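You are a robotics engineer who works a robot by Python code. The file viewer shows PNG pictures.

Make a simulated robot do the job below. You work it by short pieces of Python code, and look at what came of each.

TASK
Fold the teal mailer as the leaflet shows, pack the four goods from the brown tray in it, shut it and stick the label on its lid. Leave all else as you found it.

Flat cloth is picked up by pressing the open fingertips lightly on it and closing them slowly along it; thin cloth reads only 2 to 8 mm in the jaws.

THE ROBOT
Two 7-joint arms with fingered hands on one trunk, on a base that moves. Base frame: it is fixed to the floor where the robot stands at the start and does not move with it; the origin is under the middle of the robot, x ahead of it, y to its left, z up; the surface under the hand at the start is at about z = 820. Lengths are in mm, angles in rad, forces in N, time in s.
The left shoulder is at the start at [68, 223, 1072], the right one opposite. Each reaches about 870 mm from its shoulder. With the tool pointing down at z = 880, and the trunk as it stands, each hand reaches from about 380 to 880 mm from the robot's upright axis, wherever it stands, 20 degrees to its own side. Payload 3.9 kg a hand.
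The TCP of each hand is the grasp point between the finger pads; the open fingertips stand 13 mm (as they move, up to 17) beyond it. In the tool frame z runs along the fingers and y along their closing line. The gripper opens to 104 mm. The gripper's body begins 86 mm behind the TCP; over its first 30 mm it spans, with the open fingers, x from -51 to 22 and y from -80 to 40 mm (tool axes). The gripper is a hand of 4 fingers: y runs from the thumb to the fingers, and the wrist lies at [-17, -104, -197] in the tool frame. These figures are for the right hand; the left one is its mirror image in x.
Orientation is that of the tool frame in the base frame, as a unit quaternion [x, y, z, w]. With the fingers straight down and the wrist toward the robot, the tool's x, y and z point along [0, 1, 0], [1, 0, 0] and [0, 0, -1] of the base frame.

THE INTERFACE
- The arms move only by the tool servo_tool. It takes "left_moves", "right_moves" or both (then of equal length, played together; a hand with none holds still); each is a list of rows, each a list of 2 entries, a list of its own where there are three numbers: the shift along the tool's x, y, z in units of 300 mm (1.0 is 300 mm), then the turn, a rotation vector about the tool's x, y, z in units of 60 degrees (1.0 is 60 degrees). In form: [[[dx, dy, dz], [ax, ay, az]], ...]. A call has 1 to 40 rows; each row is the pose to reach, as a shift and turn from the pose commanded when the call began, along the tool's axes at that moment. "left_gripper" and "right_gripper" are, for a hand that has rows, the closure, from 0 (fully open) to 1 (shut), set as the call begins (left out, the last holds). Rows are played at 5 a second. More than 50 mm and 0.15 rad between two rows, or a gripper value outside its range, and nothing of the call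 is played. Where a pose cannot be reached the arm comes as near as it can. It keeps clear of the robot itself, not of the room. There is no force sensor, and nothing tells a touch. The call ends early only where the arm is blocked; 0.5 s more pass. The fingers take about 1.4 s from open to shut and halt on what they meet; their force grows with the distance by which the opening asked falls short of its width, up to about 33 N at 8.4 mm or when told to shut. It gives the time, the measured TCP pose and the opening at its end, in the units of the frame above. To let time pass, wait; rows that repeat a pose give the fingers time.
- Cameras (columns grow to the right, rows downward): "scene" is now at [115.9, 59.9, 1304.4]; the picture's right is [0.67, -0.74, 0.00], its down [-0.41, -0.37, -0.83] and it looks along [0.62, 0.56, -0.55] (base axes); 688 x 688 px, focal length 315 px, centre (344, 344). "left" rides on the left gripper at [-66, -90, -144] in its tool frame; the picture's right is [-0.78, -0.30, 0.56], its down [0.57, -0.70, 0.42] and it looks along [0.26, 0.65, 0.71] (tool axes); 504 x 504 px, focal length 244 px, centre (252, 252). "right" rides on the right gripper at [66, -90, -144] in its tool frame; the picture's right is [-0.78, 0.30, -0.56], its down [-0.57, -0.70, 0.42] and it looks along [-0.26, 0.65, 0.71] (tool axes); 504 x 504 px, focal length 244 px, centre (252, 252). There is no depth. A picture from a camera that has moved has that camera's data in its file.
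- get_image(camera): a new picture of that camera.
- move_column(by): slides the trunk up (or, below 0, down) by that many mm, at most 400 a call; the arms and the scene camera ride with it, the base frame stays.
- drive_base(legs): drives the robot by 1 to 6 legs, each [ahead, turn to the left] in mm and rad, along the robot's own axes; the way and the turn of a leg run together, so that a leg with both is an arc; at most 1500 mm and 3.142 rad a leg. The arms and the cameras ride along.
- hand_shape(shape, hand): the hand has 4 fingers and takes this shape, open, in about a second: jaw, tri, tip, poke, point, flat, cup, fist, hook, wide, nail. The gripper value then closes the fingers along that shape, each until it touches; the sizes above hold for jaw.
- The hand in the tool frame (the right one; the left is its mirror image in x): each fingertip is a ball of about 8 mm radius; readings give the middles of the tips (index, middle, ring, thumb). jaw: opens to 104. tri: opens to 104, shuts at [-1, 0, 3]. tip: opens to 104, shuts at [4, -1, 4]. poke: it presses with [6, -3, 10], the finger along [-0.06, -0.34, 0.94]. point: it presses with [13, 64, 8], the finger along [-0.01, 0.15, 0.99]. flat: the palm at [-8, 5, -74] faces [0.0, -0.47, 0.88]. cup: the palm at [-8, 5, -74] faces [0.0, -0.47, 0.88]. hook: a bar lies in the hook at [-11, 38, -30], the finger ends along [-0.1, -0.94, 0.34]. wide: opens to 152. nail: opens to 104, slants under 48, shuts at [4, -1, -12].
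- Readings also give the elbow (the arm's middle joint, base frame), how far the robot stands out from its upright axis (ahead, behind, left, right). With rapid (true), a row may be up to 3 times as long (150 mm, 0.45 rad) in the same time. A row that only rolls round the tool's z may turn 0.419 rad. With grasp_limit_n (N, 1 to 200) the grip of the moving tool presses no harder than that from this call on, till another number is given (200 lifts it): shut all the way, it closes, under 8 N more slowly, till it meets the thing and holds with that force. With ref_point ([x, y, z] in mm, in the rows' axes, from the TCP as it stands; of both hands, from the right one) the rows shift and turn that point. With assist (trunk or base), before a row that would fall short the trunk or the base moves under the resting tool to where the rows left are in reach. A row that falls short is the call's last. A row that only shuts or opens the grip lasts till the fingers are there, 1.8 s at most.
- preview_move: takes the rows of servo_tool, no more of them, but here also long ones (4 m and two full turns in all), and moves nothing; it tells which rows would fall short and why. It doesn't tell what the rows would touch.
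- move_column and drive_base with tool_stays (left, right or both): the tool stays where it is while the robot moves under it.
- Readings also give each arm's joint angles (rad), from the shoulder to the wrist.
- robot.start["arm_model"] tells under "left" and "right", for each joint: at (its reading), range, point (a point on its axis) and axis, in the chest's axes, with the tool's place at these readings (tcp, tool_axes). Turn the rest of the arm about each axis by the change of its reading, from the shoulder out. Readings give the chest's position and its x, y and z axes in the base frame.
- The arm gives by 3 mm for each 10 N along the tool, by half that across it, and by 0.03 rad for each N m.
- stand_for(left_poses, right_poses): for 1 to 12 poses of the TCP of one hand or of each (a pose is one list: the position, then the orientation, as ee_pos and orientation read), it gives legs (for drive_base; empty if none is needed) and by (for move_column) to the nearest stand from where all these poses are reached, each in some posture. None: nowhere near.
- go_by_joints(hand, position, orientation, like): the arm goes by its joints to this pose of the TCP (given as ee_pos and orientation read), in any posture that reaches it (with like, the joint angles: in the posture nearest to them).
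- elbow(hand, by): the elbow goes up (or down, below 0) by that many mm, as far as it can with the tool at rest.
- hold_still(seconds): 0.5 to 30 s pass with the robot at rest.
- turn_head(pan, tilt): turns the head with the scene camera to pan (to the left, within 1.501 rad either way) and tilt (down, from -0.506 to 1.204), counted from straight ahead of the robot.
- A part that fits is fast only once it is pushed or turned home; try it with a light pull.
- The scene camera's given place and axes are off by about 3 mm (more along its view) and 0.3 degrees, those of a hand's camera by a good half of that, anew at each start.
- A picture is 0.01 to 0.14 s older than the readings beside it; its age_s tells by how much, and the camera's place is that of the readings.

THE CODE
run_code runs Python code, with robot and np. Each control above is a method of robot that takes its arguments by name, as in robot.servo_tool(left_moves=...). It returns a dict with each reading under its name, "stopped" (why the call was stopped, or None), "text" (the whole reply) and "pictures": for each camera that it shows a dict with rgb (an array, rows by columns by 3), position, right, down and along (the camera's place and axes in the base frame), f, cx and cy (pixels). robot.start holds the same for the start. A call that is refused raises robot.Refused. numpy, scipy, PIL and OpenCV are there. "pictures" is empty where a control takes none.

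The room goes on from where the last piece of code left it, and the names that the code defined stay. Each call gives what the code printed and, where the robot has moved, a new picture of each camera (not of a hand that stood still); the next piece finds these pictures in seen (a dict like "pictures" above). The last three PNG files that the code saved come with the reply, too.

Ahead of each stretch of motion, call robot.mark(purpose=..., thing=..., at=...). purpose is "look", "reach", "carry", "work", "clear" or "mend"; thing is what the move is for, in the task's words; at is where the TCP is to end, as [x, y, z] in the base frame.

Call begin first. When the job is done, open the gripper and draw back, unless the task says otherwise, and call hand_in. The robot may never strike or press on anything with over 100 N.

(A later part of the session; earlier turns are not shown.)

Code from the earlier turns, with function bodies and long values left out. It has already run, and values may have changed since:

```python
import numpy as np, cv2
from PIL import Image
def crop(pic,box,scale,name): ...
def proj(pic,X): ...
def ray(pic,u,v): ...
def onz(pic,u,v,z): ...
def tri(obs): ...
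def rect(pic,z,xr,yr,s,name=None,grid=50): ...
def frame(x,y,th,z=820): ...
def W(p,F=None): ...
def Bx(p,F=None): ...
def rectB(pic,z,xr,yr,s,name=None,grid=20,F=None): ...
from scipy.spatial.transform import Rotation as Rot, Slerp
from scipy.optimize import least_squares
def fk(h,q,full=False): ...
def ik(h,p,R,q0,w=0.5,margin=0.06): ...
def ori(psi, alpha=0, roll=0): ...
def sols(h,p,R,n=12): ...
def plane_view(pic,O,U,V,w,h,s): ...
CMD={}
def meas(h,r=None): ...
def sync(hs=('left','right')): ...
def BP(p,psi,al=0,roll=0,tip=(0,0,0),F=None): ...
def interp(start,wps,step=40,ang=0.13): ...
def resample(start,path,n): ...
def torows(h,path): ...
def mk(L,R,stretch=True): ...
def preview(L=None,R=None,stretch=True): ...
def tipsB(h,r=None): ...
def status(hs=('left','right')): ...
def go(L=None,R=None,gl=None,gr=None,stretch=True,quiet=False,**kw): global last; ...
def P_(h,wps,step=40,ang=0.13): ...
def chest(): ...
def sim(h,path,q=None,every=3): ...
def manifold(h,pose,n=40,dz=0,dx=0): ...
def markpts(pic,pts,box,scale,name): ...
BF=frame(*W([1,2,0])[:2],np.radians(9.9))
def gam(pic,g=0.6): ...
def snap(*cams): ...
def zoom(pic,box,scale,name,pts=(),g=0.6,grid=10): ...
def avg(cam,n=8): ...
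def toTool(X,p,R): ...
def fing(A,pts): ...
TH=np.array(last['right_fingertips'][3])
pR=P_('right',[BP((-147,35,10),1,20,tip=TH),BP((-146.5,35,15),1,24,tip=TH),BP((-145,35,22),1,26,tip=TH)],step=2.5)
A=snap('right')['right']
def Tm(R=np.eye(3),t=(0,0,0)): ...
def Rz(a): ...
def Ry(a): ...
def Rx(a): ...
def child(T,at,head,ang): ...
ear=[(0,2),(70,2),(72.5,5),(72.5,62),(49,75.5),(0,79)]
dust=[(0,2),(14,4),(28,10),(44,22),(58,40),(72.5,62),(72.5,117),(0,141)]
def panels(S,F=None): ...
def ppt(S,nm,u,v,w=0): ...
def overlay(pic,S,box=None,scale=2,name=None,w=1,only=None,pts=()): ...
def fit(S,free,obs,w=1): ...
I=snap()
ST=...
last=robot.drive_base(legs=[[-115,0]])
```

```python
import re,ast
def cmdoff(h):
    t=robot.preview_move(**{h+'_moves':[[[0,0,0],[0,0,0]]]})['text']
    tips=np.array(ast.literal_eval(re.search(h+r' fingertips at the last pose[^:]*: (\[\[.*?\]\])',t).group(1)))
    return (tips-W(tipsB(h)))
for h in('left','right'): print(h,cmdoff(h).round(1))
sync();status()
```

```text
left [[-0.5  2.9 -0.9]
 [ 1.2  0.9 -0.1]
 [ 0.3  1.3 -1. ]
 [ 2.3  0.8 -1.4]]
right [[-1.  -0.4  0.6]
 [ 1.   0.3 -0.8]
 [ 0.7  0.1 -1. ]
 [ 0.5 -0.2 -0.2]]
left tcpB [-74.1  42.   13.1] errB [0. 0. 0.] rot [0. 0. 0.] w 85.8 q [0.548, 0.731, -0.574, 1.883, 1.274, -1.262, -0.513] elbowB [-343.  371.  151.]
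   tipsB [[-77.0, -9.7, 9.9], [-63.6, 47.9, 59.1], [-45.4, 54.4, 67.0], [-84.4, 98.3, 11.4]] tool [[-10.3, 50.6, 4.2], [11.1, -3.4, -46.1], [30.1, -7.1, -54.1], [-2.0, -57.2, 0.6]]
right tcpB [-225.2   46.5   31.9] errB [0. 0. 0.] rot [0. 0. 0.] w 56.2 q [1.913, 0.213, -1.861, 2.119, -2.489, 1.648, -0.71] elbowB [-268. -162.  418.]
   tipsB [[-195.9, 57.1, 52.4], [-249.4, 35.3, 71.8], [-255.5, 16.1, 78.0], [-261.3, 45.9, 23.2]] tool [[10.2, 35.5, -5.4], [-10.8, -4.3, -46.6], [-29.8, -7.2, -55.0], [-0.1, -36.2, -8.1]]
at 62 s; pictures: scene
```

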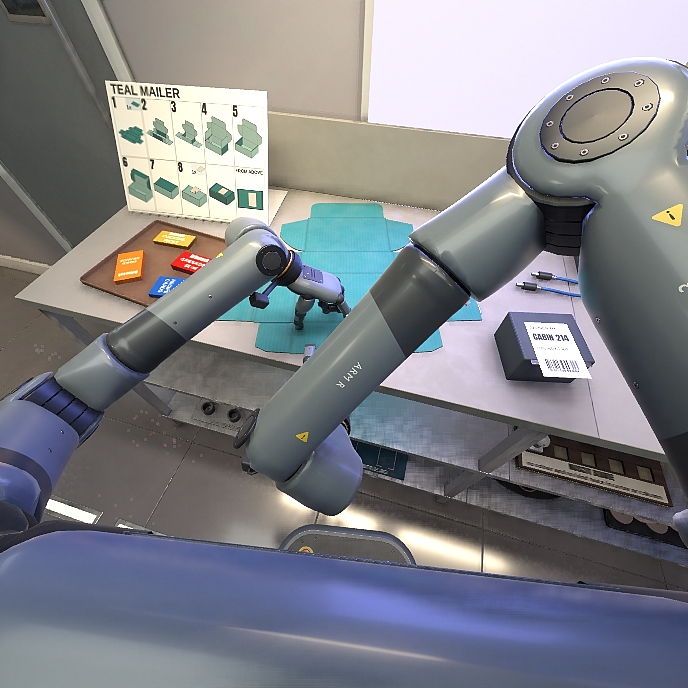

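```python
robot.mark(purpose='mend',thing='the teal mailer',at=W((40,30,10)).round().tolist())
go(P_('left',[BP((-60,40,35),-82,0)],step=15),None,quiet=True)
last=robot.hand_shape(shape='jaw',hand='left')
sync(['left'])
pL=P_('left',[BP((30,30,35),-82,-1),BP((40,30,20),-82,-1)],step=30)
go(pL,None,gl=0.15)
print(cmdoff('left').round(1))
go(P_('left',[BP((40,30,9),-82,-1)],step=4),None)
print(cmdoff('left').round(1))
```

```text
left tcpB [41.7 29.7 21.7] errB [ 1.7 -0.3  1.7] rot [-0.003  0.001 -0.003] w 89.7 q [0.89, 0.539, -0.625, 1.304, 1.344, -1.3, -0.738] elbowB [-271.  296.  191.]
   tipsB [[37.8, -22.5, 16.9], [60.0, -22.1, 16.3], [82.4, -16.6, 21.8], [35.1, 82.9, 19.6]] tool [[-10.9, 51.2, 4.1], [11.1, 53.9, 4.6], [34.0, 51.4, -0.9], [0.7, -53.6, 2.9]]
[[-1.9  0.7 -1.9]
 [-0.6  1.6 -1.3]
 [-0.7  0.3 -2.8]
 [-1.   0.4 -1.6]]
left tcpB [40.9 30.7 15.2] errB [0.9 0.7 6.2] rot [-0.017 -0.01  -0.001] w 88.2 q [0.876, 0.534, -0.62, 1.297, 1.344, -1.278, -0.759] elbowB [-273.  294.  189.]
   tipsB [[37.2, -21.5, 11.1], [59.2, -18.8, 12.6], [81.7, -15.5, 16.4], [34.3, 83.9, 12.2]] tool [[-10.9, 51.2, 4.1], [11.2, 51.6, 2.8], [34.0, 51.4, -0.9], [0.7, -53.6, 2.9]]
[[-1.1 -0.1 -7.1]
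 [ 0.7 -0.5 -7.6]
 [ 0.1 -0.7 -8.4]
 [-0.1 -0.4 -5.2]]
at 67 s; pictures: scene, left
```

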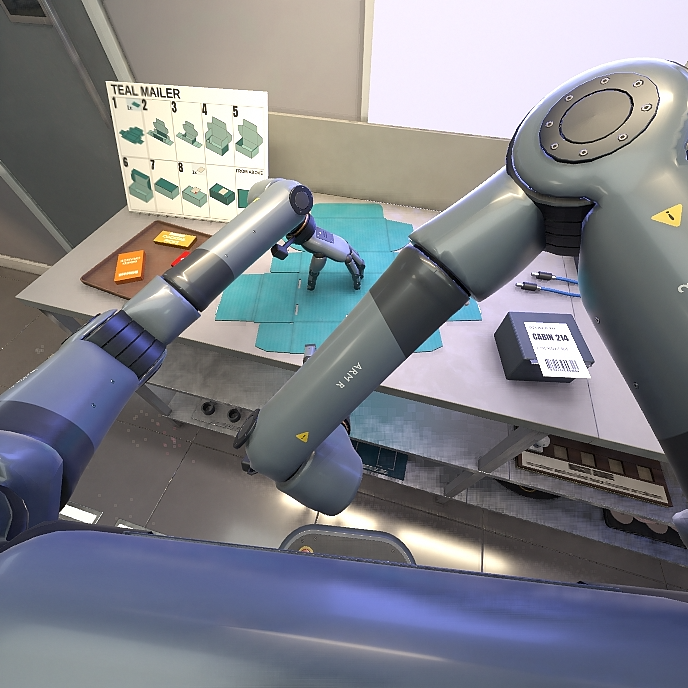

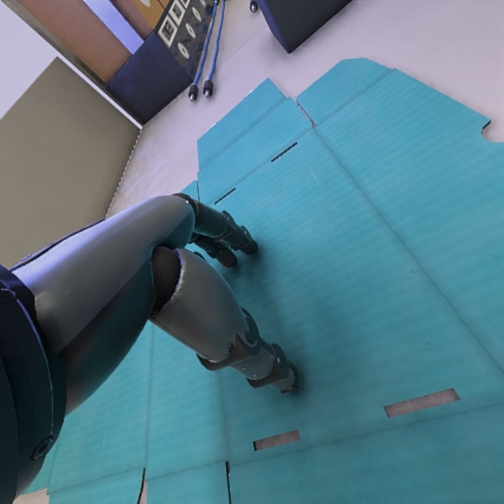

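```python
go(P_('left',[BP((35,15,20),-86,0)],step=12),None,quiet=True)
last=robot.hand_shape(shape='wide',hand='left')
status(['left'])
print(cmdoff('left').round(1))
```

```text
left tcpB [37.  15.4 21.2] errB [2.  0.4 1.2] rot [-0.002 -0.002 -0.   ] w 149.0 q [0.904, 0.511, -0.627, 1.283, 1.367, -1.309, -0.799] elbowB [-268.  287.  193.]
   tipsB [[28.2, -66.9, 33.9], [54.1, -66.0, 33.6], [80.0, -61.5, 35.7], [30.8, 98.3, 33.4]] tool [[-14.5, 81.5, -12.5], [11.4, 82.4, -12.2], [37.5, 79.7, -14.3], [-0.4, -83.1, -12.4]]
[[-1.1 -0.8 -0.9]
 [-1.4 -0.2 -2.6]
 [-1.1  0.9 -1.7]
 [-0.2  0.  -0.4]]
at 69 s; pictures: scene, left
```

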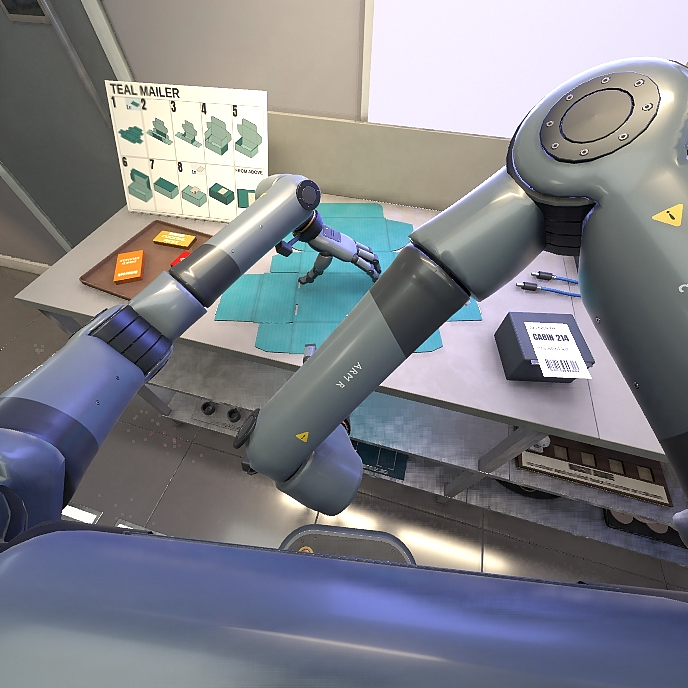

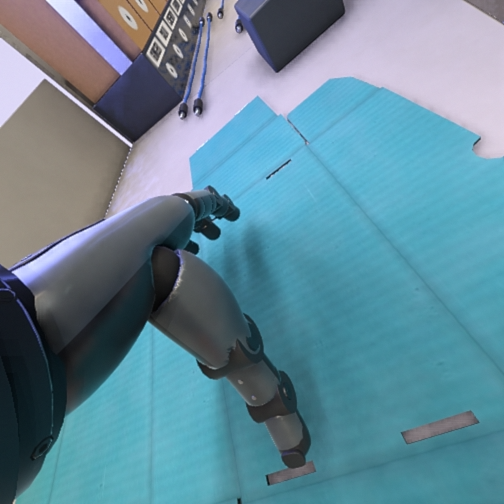

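```python
robot.mark(purpose='carry',thing='the teal mailer',at=W((-70,20,-7)).round().tolist())
go(P_('left',[BP((35,12,2),-86,0),BP((35,12,-7),-86,0)+(4,)],step=12),None)
go(P_('left',[BP((-70,20,-7),-86,0)],step=14),None)
```

```text
left tcpB [37.1 12.6 -3.8] errB [2.1 0.6 3.2] rot [-0.004 -0.008  0.004] w 151.9 q [0.888, 0.483, -0.642, 1.236, 1.353, -1.271, -0.836] elbowB [-268.  277.  184.]
   tipsB [[27.9, -71.5, 11.3], [54.2, -71.7, 11.2], [79.2, -66.6, 13.5], [31.3, 96.8, 11.3]] tool [[-15.3, 83.3, -14.8], [11.0, 85.4, -14.5], [36.3, 82.2, -16.6], [0.6, -84.3, -15.5]]
left tcpB [-66.8  19.8  -3.7] errB [ 3.2 -0.2  3.3] rot [-0.009 -0.01   0.004] w 152.0 q [0.597, 0.654, -0.627, 1.796, 1.251, -1.265, -0.585] elbowB [-330.  349.  147.]
   tipsB [[-76.1, -64.3, 11.7], [-50.1, -63.2, 9.1], [-24.7, -59.4, 14.0], [-74.8, 103.1, 10.4]] tool [[-15.3, 83.3, -14.8], [10.7, 84.1, -11.9], [36.3, 82.2, -16.6], [-1.7, -83.5, -14.9]]
at 72 s; pictures: scene, left
```

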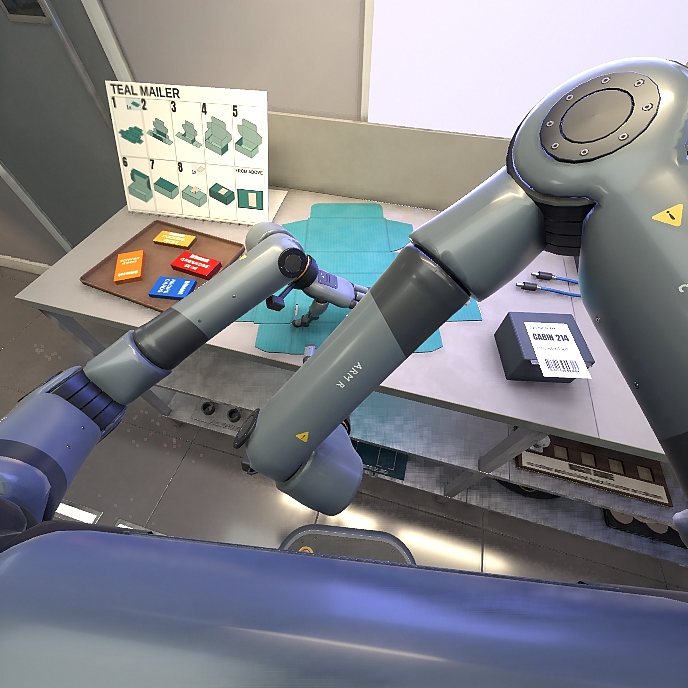

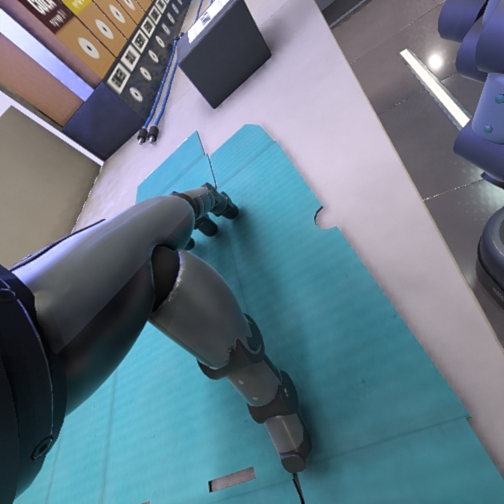

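```python
robot.mark(purpose='mend',thing='the teal mailer',at=W((65,225,10)).round().tolist())
go(P_('left',[BP((-60,40,35),-80,0)],step=20),None,quiet=True)
last=robot.hand_shape(shape='nail',hand='left')
IXR=np.array([9.8,36,-5.8]);IXL=IXR*[-1,1,1]
pL=P_('left',[BP((60,170,70),-40,-3,tip=IXL),BP((102,220,24),-10,-6,tip=IXL)],step=35)
pR=P_('right',[BP((-120,0,90),0,12,tip=IXR),BP((50,-190,80),-3,-3,tip=IXR),BP((104,-224,24),-5,-6,tip=IXR)],step=35)
preview(pL,pR)
q=sim('right',pR,every=5);sim('right',interp(pR[-1],[BP((-13,-224,8),-5,-6,tip=IXR)]),q)
q=sim('left',pL,every=5);sim('left',interp(pL[-1],[BP((-13,224,8),-10,-6,tip=IXL)]),q)
```

```text
every row is in reach
left fingertips at the last pose, as now bent (base frame): [[775.0, 679.0, 833.0], [718.0, 702.0, 887.0], [716.0, 721.0, 893.0], [656.0, 691.0, 847.0]]
right fingertips at the last pose, as now bent (base frame): [[829.0, 244.0, 844.0], [796.0, 220.0, 888.0], [796.0, 201.0, 896.0], [760.0, 228.0, 853.0]]
0 e 0.0 [ 1.95  0.38 -1.86  2.15 -2.43  1.49 -0.8 ] elb [-272. -204.  443.] wr [-370.    9.  192.]
5 e 0.0 [ 1.99  0.89 -1.99  1.97 -2.15  0.9  -1.4 ] elb [-318. -339.  479.] wr [-217.  -95.  260.]
10 e 0.0 [ 1.81  1.02 -2.01  1.49 -1.62  0.68 -2.23] elb [-328. -385.  439.] wr [ -82. -210.  278.]
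13 e 0.0 [ 1.6   0.87 -1.94  1.11 -1.44  0.66 -2.52] elb [-298. -366.  379.] wr [ -18. -240.  228.]
0 e 0.0 [ 1.66  0.96 -2.    1.31 -1.55  0.63 -2.35] elb [-313. -384.  398.] wr [ -57. -240.  223.]
2 e 0.0 [ 1.74  1.11 -2.08  1.66 -1.82  0.63 -2.03] elb [-344. -411.  423.] wr [-135. -240.  212.]
0 e 0.0 [ 0.59  0.75 -0.52  1.86  1.23 -1.3  -0.39] elb [-334.  373.  159.] wr [-56. 170. 238.]
5 e 0.0 [ 0.58  0.86 -0.39  1.71  1.07 -1.28 -0.06] elb [-340.  401.  182.] wr [-23. 274. 268.]
10 e 0.0 [ 0.58  0.78 -0.45  1.58  0.73 -1.27  0.42] elb [-337.  382.  165.] wr [-11. 267. 228.]
0 e 0.0 [ 0.45  0.82 -0.42  1.75  0.71 -1.3   0.48] elb [-367.  401.  155.] wr [-50. 268. 223.]
2 e 0.0 [ 0.19  0.89 -0.34  2.04  0.65 -1.31  0.56] elb [-431.  431.  143.] wr [-126.  271.  212.]
at 74 s; pictures: scene, left
```

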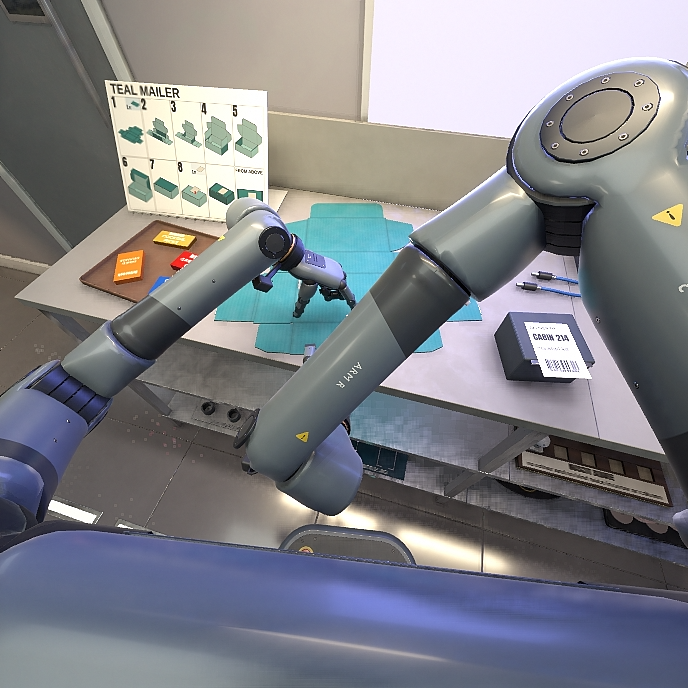

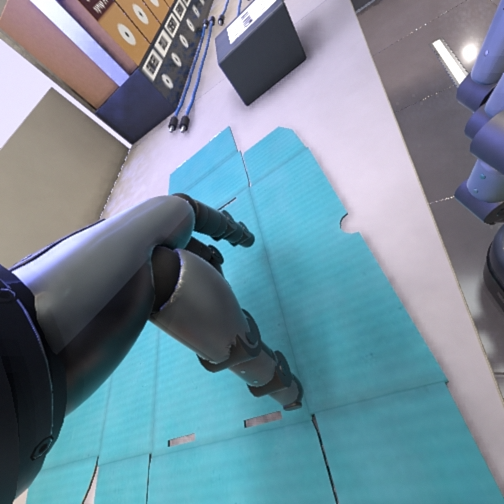

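```python
go(pL,pR,gl=0.45)
I=snap()
a=overlay(I['right'],ST,(100,100,400,420),2.2);b=overlay(I['left'],ST,(100,100,400,420),2.2)
Image.fromarray(np.hstack([b,a])).save('a.png')
for h in('left','right'): print(h,cmdoff(h).mean(0).round(1))
```

```text
left tcpB [ 70.5 237.   23.2] errB [2.6 1.1 1.2] rot [-0.002 -0.004  0.003] w 57.1 q [0.588, 0.796, -0.473, 1.573, 0.745, -1.257, 0.435] elbowB [-338.  383.  171.]
   tipsB [[103.5, 221.5, 26.0], [73.0, 248.3, 68.7], [74.5, 266.8, 77.3], [35.0, 242.6, 34.4]] tool [[-9.7, 34.8, -6.3], [11.5, -4.0, -45.3], [30.0, -6.5, -53.8], [-0.6, -36.8, -7.5]]
right tcpB [  66.4 -229.    20.9] errB [-0.5  1.6 -1.1] rot [-0.001  0.     0.001] w 56.2 q [1.611, 0.857, -1.963, 1.103, -1.414, 0.651, -2.52] elbowB [-298. -363.  380.]
   tipsB [[103.0, -221.9, 22.5], [67.7, -239.8, 66.9], [62.4, -258.5, 76.4], [30.5, -226.6, 32.4]] tool [[10.2, 35.5, -5.4], [-10.7, -2.6, -46.0], [-29.8, -7.2, -55.0], [-0.7, -36.9, -7.7]]
left [-1.1 -0.6 -1.1]
right [ 0.9 -0.8  0.7]
at 78 s; pictures: scene, right, left, a.png
```

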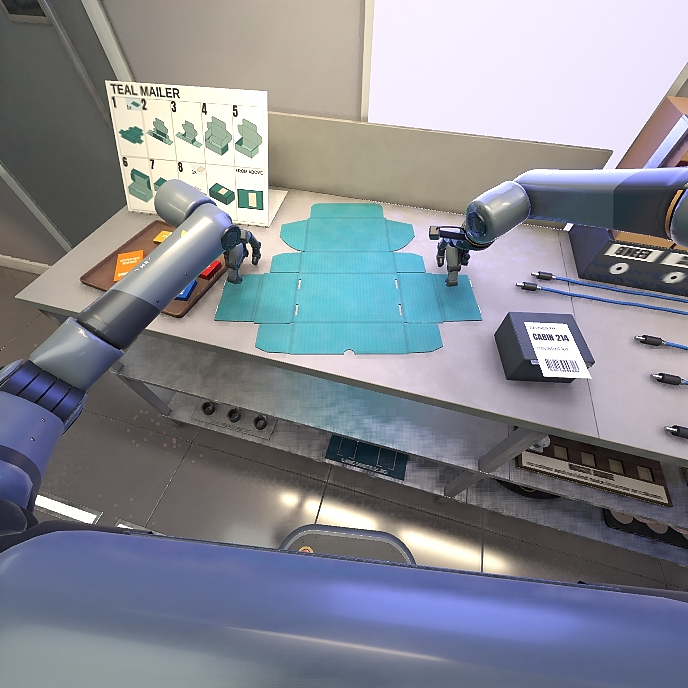

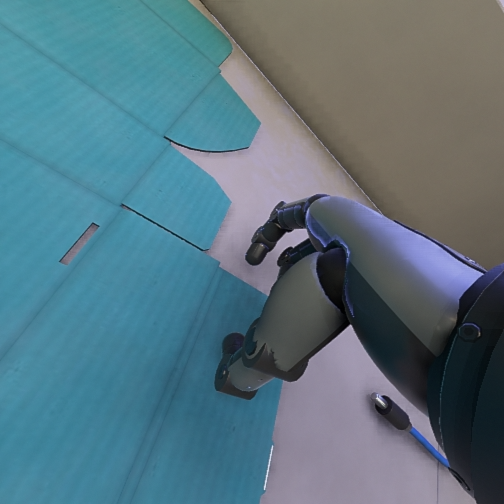

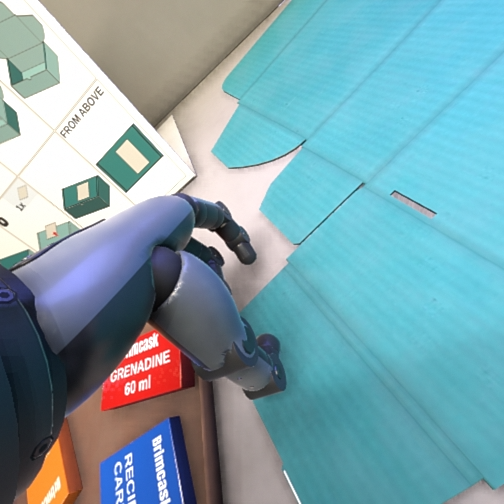

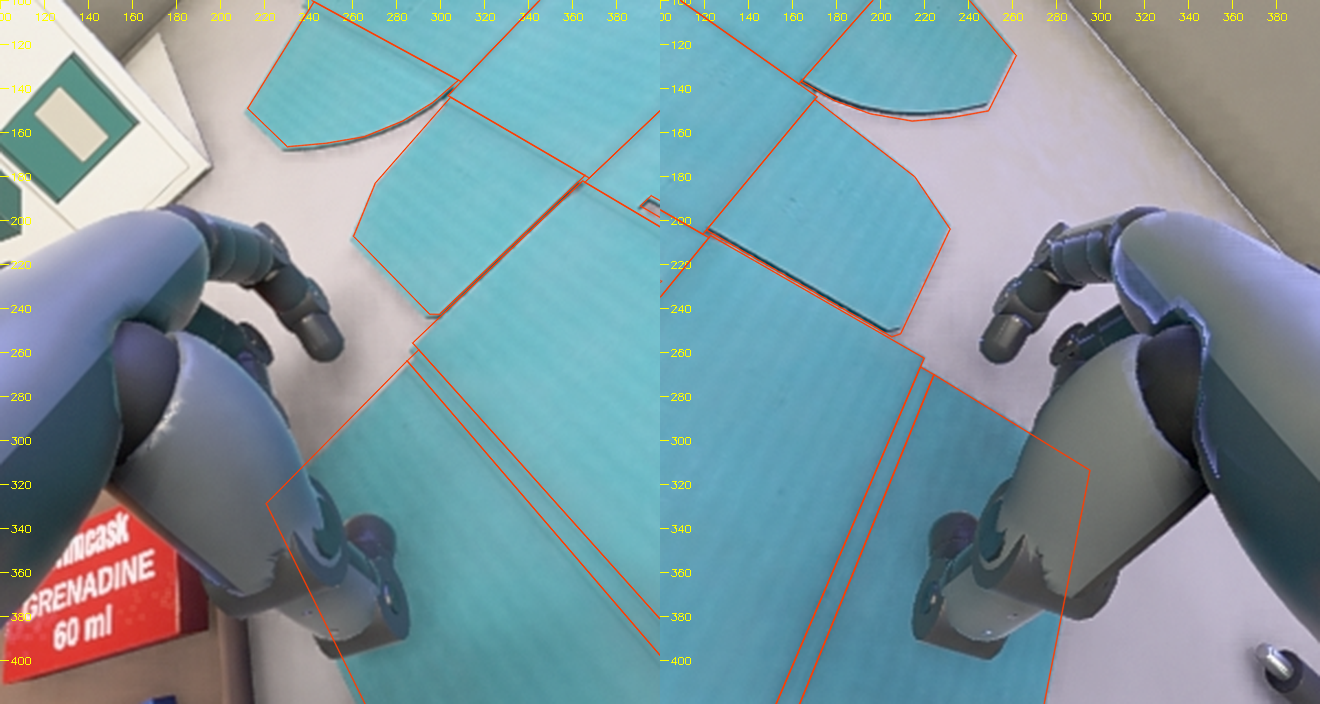

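```python
robot.mark(purpose='carry',thing='the teal mailer',at=BP((-14,220,7),-10,-6,tip=IXL)[0].round().tolist())
pL=P_('left',[BP((98,220,6.5),-10,-6,tip=IXL)],step=6)
pR=P_('right',[BP((101,-224,8.5),-5,-6,tip=IXR)],step=6)
go(pL,pR)
pL=P_('left',[BP((84,220,6.5),-10,-6,tip=IXL)+(5,),BP((-17,220,6.5),-10,-6,tip=IXL)],step=12)
pR=P_('right',[BP((87,-224,8.5),-5,-6,tip=IXR)+(5,),BP((-14,-222,8.5),-5,-6,tip=IXR)],step=12)
go(pL,pR)
```

```text
left tcpB [ 67.  235.4   6.4] errB [ 3.2 -0.6  1.9] rot [-0.002 -0.004  0.002] w 56.7 q [0.562, 0.787, -0.482, 1.571, 0.726, -1.227, 0.436] elbowB [-343.  384.  163.]
   tipsB [[100.1, 219.8, 9.2], [69.6, 246.7, 51.9], [71.1, 265.2, 60.5], [31.6, 241.0, 17.6]] tool [[-9.7, 34.8, -6.3], [11.5, -4.0, -45.3], [30.0, -6.5, -53.8], [-0.6, -36.8, -7.5]]
right tcpB [  63.8 -230.5    6.6] errB [-0.1  0.1  0.1] rot [-0.001  0.     0.001] w 56.2 q [1.59, 0.845, -1.97, 1.098, -1.431, 0.627, -2.503] elbowB [-297. -363.  374.]
   tipsB [[100.4, -223.4, 8.2], [65.1, -241.3, 52.6], [59.8, -260.0, 62.1], [28.0, -228.1, 18.1]] tool [[10.2, 35.5, -5.4], [-10.7, -2.6, -46.0], [-29.8, -7.2, -55.0], [-0.7, -36.9, -7.7]]
left tcpB [-49.7 236.2   7.4] errB [1.5 0.2 2.9] rot [-0.004 -0.005  0.   ] w 56.8 q [0.195, 0.918, -0.358, 2.056, 0.654, -1.295, 0.59] elbowB [-432.  437.  148.]
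   tipsB [[-16.6, 220.5, 10.3], [-47.2, 247.5, 52.8], [-45.6, 266.1, 61.5], [-85.1, 241.8, 18.5]] tool [[-9.7, 34.8, -6.3], [11.5, -4.0, -45.3], [30.0, -6.5, -53.8], [-0.6, -36.8, -7.5]]
right tcpB [ -52.  -228.     6.5] errB [-0.9  0.5  0. ] rot [-0.002 -0.003 -0.002] w 55.8 q [1.817, 1.066, -2.175, 1.66, -1.787, 0.579, -1.998] elbowB [-337. -399.  433.]
   tipsB [[-15.4, -221.1, 8.2], [-50.9, -238.8, 52.5], [-56.2, -257.5, 62.0], [-87.9, -225.5, 17.9]] tool [[10.2, 35.5, -5.4], [-10.7, -2.6, -46.0], [-29.8, -7.2, -55.0], [-0.7, -36.9, -7.7]]
at 81 s; pictures: scene, right, left
```

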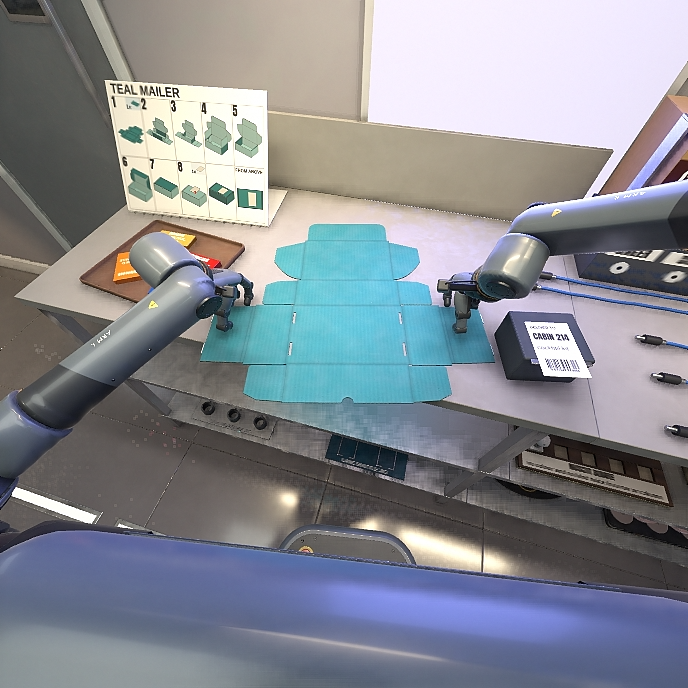

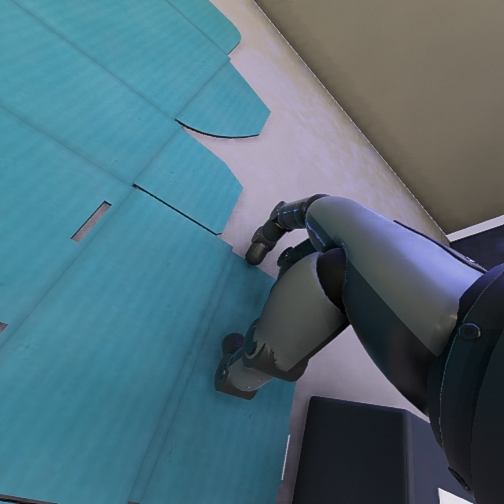

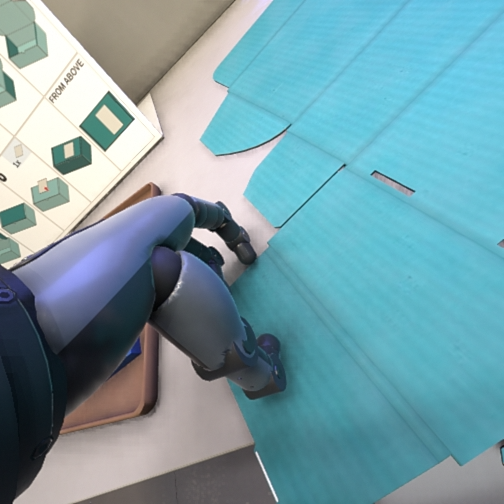

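```python
I=snap()
def efit(S,free,pics,only=None,w=1,rad=4,iters=4,verbose=True,mind=0):
    # fit the outline to the teal/non-teal boundary
    S=dict(S)
    tea=[]
    for p in pics:
        a=p['rgb'].astype(np.float32);tea.append(cv2.GaussianBlur((a[...,1]-a[...,0])/(a[...,1]+a[...,0]+20),(0,0),0.6))
    from scipy.ndimage import map_coordinates as mc
    for it in range(iters):
        obs=[];pn=panels(S)
        for p,t in zip(pics,tea):
            for nm,(T,poly) in pn.items():
                if only and nm not in only: continue
                poly=np.array(poly,float)
                for a,b in zip(poly,np.roll(poly,-1,0)):
                    L=np.linalg.norm(b-a)
                    if L<12: continue
                    for f in np.linspace(0.15,0.85,max(2,int(L/12))):
                        u=a+(b-a)*f;X=(T@[*u,w,1])[:3];X2=(T@[*(u+(b-a)/L),w,1])[:3]
                        if (X-p['position'])@p['along']<30: continue
                        uv=proj(p,X);d=proj(p,X2)-uv
                        if np.linalg.norm(d)<0.15: continue
                        d/=np.linalg.norm(d);n=np.array([-d[1],d[0]])
                        if uv.min()<8 or uv.max()>p['rgb'].shape[0]-8: continue
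                        s=np.arange(-rad,rad+.01,0.25);pr=mc(t,[(uv[1]+s*n[1])-.5,(uv[0]+s*n[0])-.5],order=1)
                        lo,hi=min(pr[0],pr[-1]),max(pr[0],pr[-1])
                        if hi<0.17 or lo>0.06: continue
                        k=np.where(np.diff(np.sign(pr-(lo+hi)/2))!=0)[0]
                        if len(k)!=1: continue
                        k=k[0];ss=s[k]+0.25*((lo+hi)/2-pr[k])/(pr[k+1]-pr[k])
                        obs.append((p,nm,u,uv+ss*n,n))
        def f(x):
            S.update(zip(free,x));pn=panels(S)
            return np.r_[[(proj(p,(pn[nm][0]@[*u,w,1])[:3])-uv)@n for p,nm,u,uv,n in obs],0.01*(x-x0)]
        x0=np.array([S[k] for k in free],float)
        s=least_squares(f,x0,loss='cauchy',f_scale=0.8,diff_step=None,x_scale=1.0);f(s.x)
    if verbose: print({k:round(float(S[k]),1) for k in free},'n',len(obs),'med',np.median(abs(s.fun)).round(2))
    return S
ST.update(x=-91,y=-2,th=0,fw=0)
for k in I: efit(ST,['x','y','th'],[I[k]],rad=6)
ST=efit(ST,['x','y','th'],[I['left'],I['right']],rad=6)
overlay(I['scene'],ST,(170,200,520,440),3.5,'c.png')
rectB(I['scene'],0,(-320,100),(-420,420),1.5,'a.png')
```

```text
{'x': -92.5, 'y': 0.1, 'th': 0.4} n 134 med 0.68
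{'x': -91.4, 'y': -0.7, 'th': 0.3} n 62 med 0.35
{'x': -93.4, 'y': -1.8, 'th': 0.4} n 54 med 0.34
{'x': -92.2, 'y': -0.4, 'th': 0.1} n 114 med 0.57
at 81 s; pictures: c.png, a.png
```

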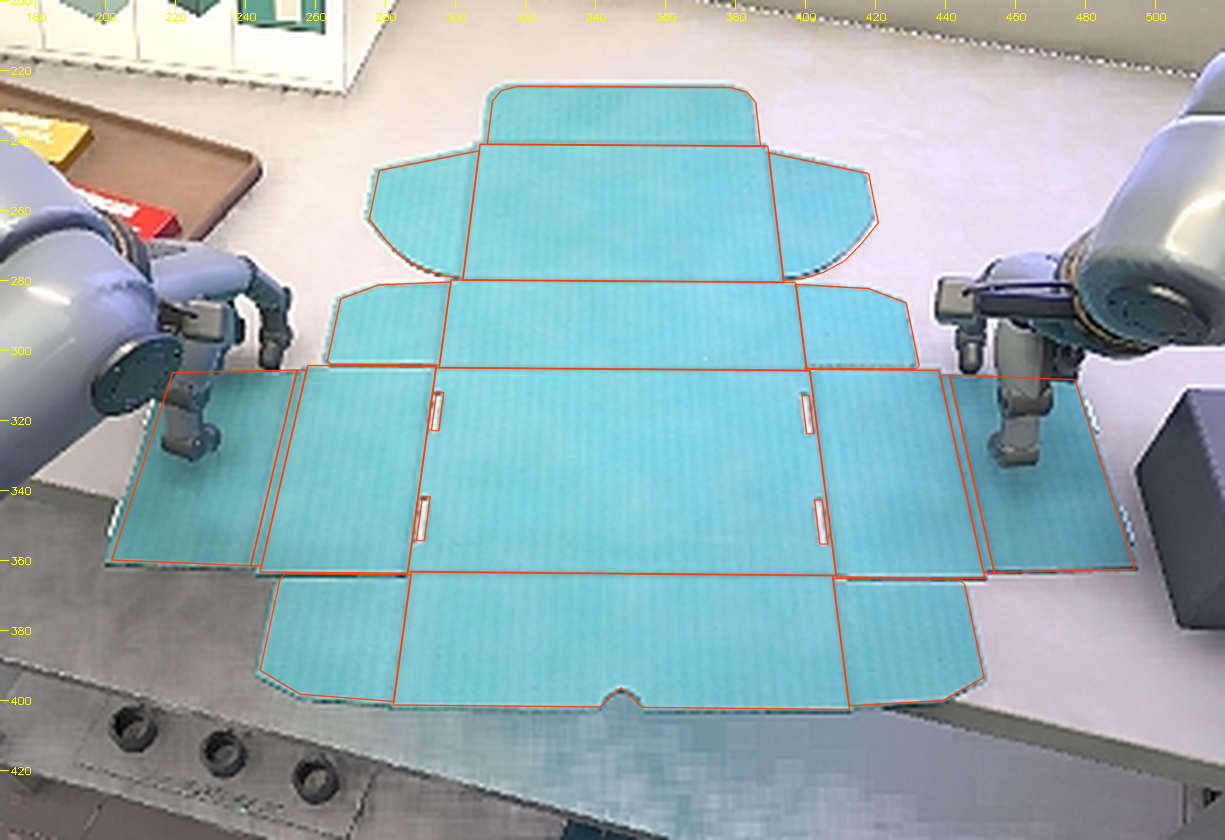

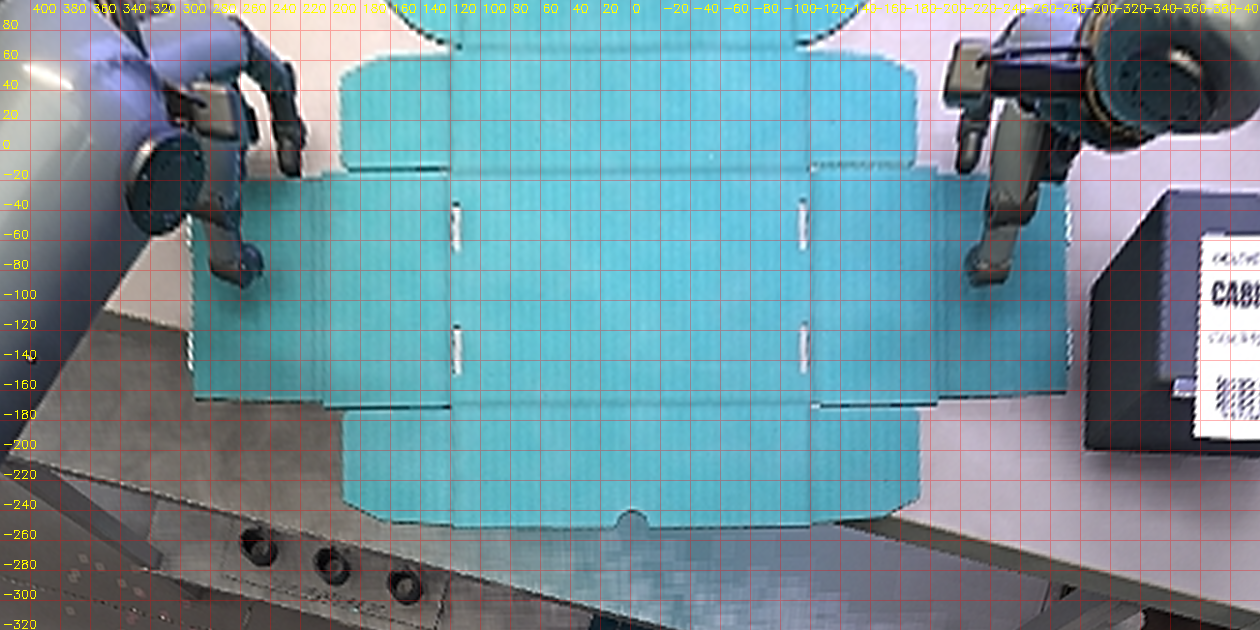

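```python
BF0=BF.copy()
BF=frame(*W([-92.3,-1,0])[:2],np.radians(10.2))
ST.update(x=0,y=0,th=0)
robot.mark(purpose='reach',thing="the mailer's front wall",at=BP((-170,-27,-11),0,21,tip=TH)[0].round().tolist())
def rel(h,d,rot=None):
    p,R=CMD[h];return (p+BF[:3,:3]@np.array(d,float),R)
go(P_('left',[rel('left',(-2,0,14))],step=5),P_('right',[rel('right',(-2,0,12))],step=5))
I=snap()
a=overlay(I['right'],ST,(100,100,400,420),2.2);b=overlay(I['left'],ST,(100,100,400,420),2.2)
Image.fromarray(np.hstack([b,a])).save('a.png')
```

```text
left tcpB [ 41.4 237.7  18.1] errB [ 1.   0.9 -0.4] rot [-0.     0.    -0.001] w 57.2 q [0.202, 0.93, -0.339, 2.079, 0.679, -1.328, 0.593] elbowB [-333.  439.  150.]
   tipsB [[73.9, 222.5, 19.6], [44.2, 248.9, 63.6], [45.9, 267.4, 72.3], [6.0, 243.5, 29.4]] tool [[-9.1, 34.4, -5.1], [11.5, -4.0, -45.3], [30.0, -6.5, -53.8], [-0.6, -36.8, -7.5]]
right tcpB [  38.7 -227.9   18.4] errB [ 0.7 -0.1 -0.1] rot [-0.002  0.002 -0.002] w 55.9 q [1.84, 1.093, -2.171, 1.681, -1.765, 0.599, -2.025] elbowB [-254. -399.  444.]
   tipsB [[74.1, -221.9, 20.0], [39.9, -238.6, 64.4], [34.6, -257.3, 73.9], [2.9, -225.2, 30.0]] tool [[9.3, 34.4, -5.3], [-10.7, -2.6, -46.0], [-29.8, -7.2, -55.0], [-0.7, -36.9, -7.7]]
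at 82 s; pictures: scene, right, left, a.png
```

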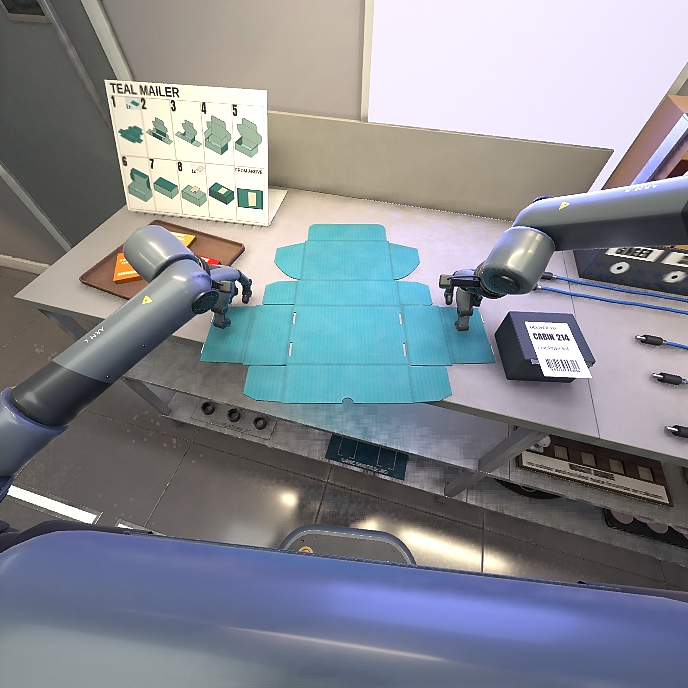

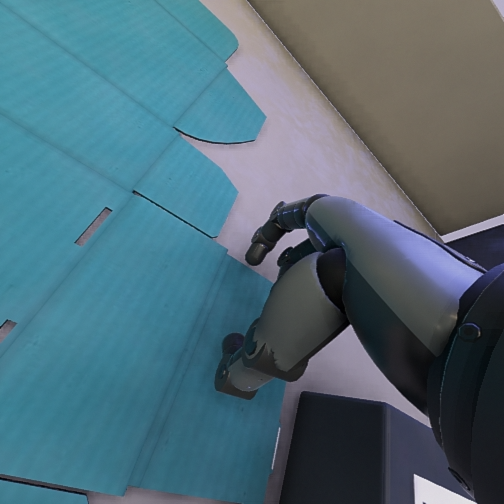

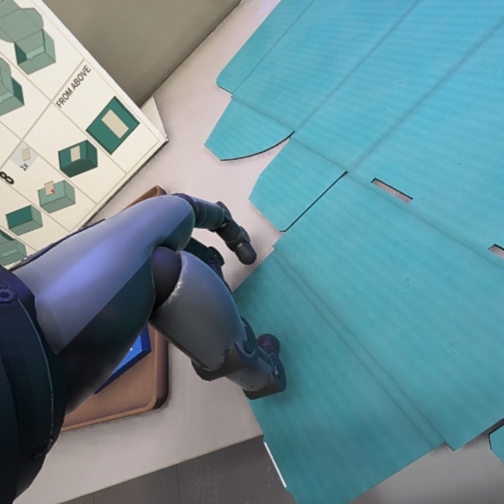

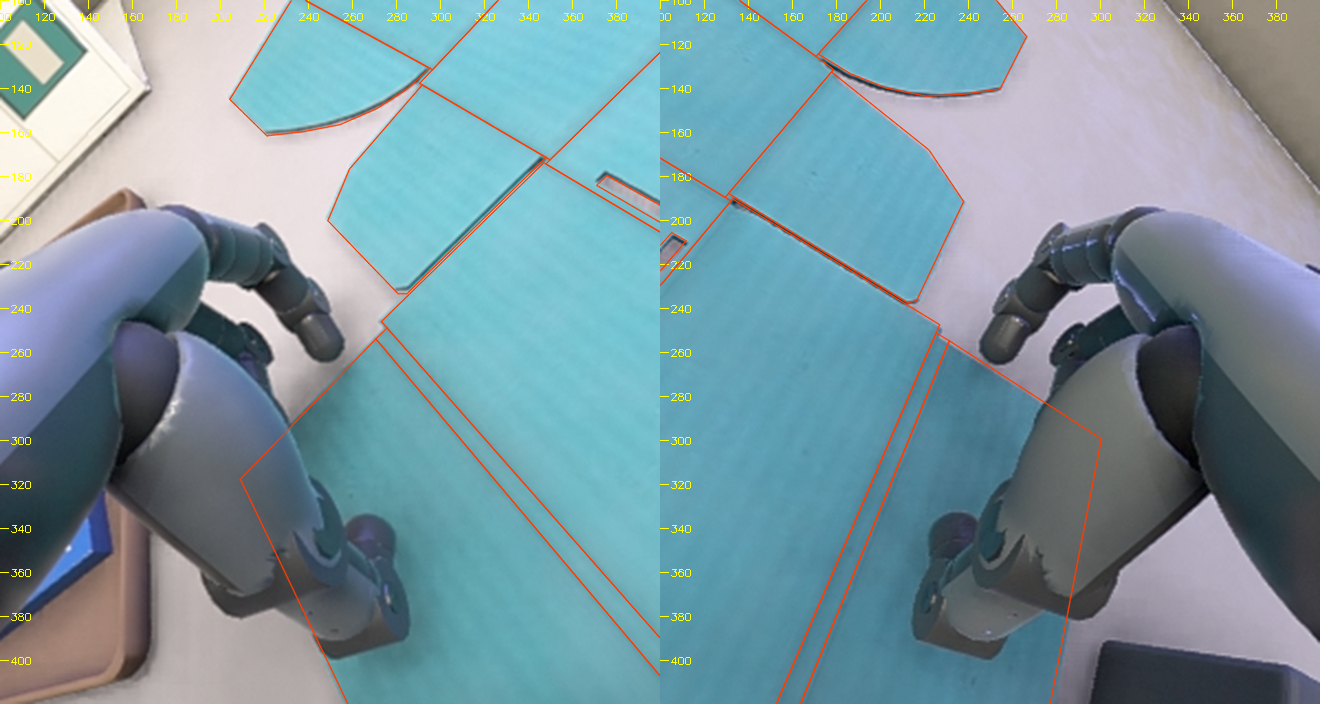

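```python
TH=np.array([-0.3,-36.6,-7.7])
def fwpt(th,r=73,off=9.5,y=-26):
    t=np.radians(th);return (-77-r*np.cos(t)-off*np.sin(t),y,1+r*np.sin(t)-off*np.cos(t))
pL=P_('left',[BP((10,120,45),-55,0),BP((-8,68,16),-84,0),BP((-8,68,1.5),-84,0)+(5,)],step=35)
pR=P_('right',[BP((-60,-130,60),0,5,tip=TH),BP((-172,-30,22),3,19,tip=TH),BP((-174,-26,-8),3,22,tip=TH)+(15,),BP(fwpt(-2),3,22,tip=TH)+(8,)],step=35)
preview(pL,pR)
fold=interp(pR[-1],[BP(fwpt(t),3,22-t*0.08,tip=TH) for t in range(5,113,7)])
q=sim('right',pR,every=4);sim('right',fold,q,every=5)
preview(None,pR+fold)
```

```text
every row is in reach
left fingertips at the last pose, as now bent (base frame): [[579.0, 459.0, 827.0], [589.0, 502.0, 868.0], [606.0, 510.0, 876.0], [569.0, 531.0, 829.0]]
right fingertips at the last pose, as now bent (base frame): [[517.0, 402.0, 834.0], [474.0, 370.0, 857.0], [472.0, 350.0, 863.0], [455.0, 377.0, 809.0]]
0 e 0.0 [ 1.88  1.1  -2.15  1.79 -1.92  0.64 -1.85] elb [-258. -398.  451.] wr [ -71. -214.  230.]
4 e 0.0 [ 1.9   1.02 -1.98  2.18 -2.37  0.96 -1.3 ] elb [-243. -376.  458.] wr [-175. -128.  230.]
8 e 0.0 [ 1.75  0.62 -1.86  2.36 -2.65  1.53 -0.92] elb [-181. -288.  403.] wr [-297.  -53.  178.]
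12 e 0.0 [ 1.68  0.53 -1.93  2.28 -2.78  1.57 -0.87] elb [-173. -272.  375.] wr [-294.  -50.  140.]
14 e 0.0 [ 1.69  0.54 -1.93  2.26 -2.78  1.54 -0.89] elb [-173. -275.  377.] wr [-282.  -50.  139.]
0 e 0.0 [ 1.71  0.56 -1.92  2.27 -2.75  1.53 -0.9 ] elb [-175. -278.  385.] wr [-282.  -49.  148.]
5 e 0.0 [ 1.8   0.68 -1.84  2.3  -2.59  1.42 -0.99] elb [-190. -299.  423.] wr [-263.  -49.  197.]
10 e 0.0 [ 1.86  0.78 -1.81  2.22 -2.46  1.26 -1.14] elb [-204. -318.  446.] wr [-221.  -49.  232.]
15 e 0.0 [ 1.86  0.79 -1.81  2.06 -2.37  1.11 -1.28] elb [-206. -322.  446.] wr [-169.  -48.  241.]
every row is in reach
right fingertips at the last pose, as now bent (base frame): [[608.0, 419.0, 907.0], [569.0, 388.0, 938.0], [567.0, 368.0, 945.0], [542.0, 393.0, 893.0]]
at 82 s; pictures: scene
```

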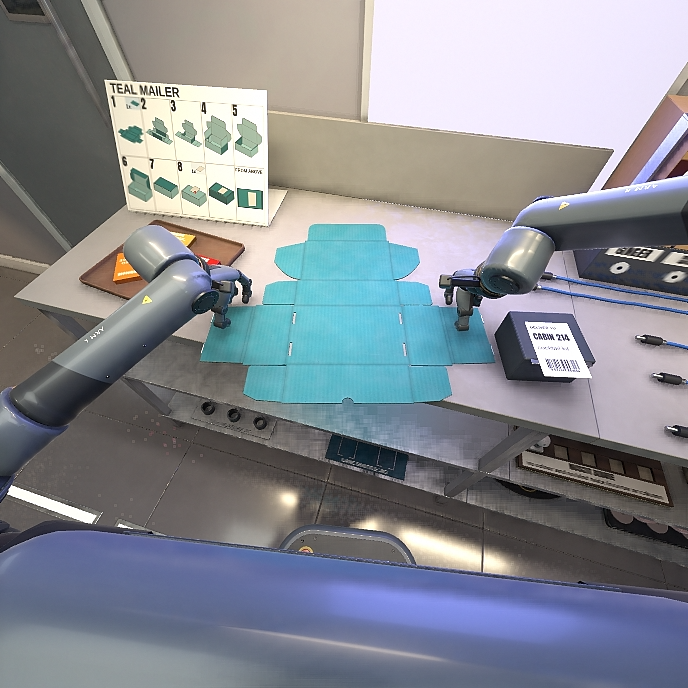

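```python
ok=go(pL,pR)
print(cmdoff('left').mean(0).round(1))
if ok:
    robot.mark(purpose='work',thing="the mailer's front wall",at=fold[-1][0].round().tolist())
    go(None,fold[:6])
I=snap()
ST['fw']=40
a=overlay(I['right'],ST,None,1.4);b=overlay(I['left'],ST,None,1.4)
Image.fromarray(np.hstack([b,a])).save('a.png')
```

```text
left tcpB [-6.7 68.   6.3] errB [1.3 0.  4.8] rot [-0.002  0.002 -0.002] w 56.7 q [0.487, 0.829, -0.572, 1.976, 1.321, -1.246, -0.543] elbowB [-265.  398.  157.]
   tipsB [[-12.7, 31.7, 12.1], [4.5, 73.3, 51.6], [22.6, 77.7, 60.0], [-10.2, 106.5, 13.5]] tool [[-9.8, 35.5, -5.7], [11.5, -4.0, -45.3], [30.0, -6.5, -53.8], [0.4, -38.6, -7.3]]
right tcpB [-113.   -23.9   -4.1] errB [-0.1 -0.1  0.4] rot [0.001 0.    0.002] w 55.9 q [1.815, 0.449, -2.019, 2.236, -2.707, 1.496, -0.744] elbowB [-172. -238.  408.]
   tipsB [[-83.7, -13.0, 13.7], [-132.0, -35.7, 37.6], [-138.6, -55.2, 44.2], [-150.0, -26.6, -10.8]] tool [[9.3, 34.4, -5.3], [-10.7, -2.6, -46.0], [-29.8, -7.2, -55.0], [-0.7, -36.9, -7.7]]
[-0.5  0.4 -4.1]
right tcpB [-101.5  -24.3   45.6] errB [ 0.5 -0.6  0.4] rot [ 0.006 -0.003  0.003] w 56.3 q [1.946, 0.599, -1.946, 2.286, -2.546, 1.36, -0.853] elbowB [-190. -261.  456.]
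   tipsB [[-71.3, -13.4, 61.8], [-118.3, -36.2, 88.2], [-124.5, -55.7, 95.1], [-140.0, -26.4, 40.0]] tool [[9.3, 34.4, -5.3], [-10.7, -2.6, -46.0], [-29.8, -7.2, -55.0], [0.1, -38.3, -7.2]]
at 87 s; pictures: scene, right, left, a.png
```

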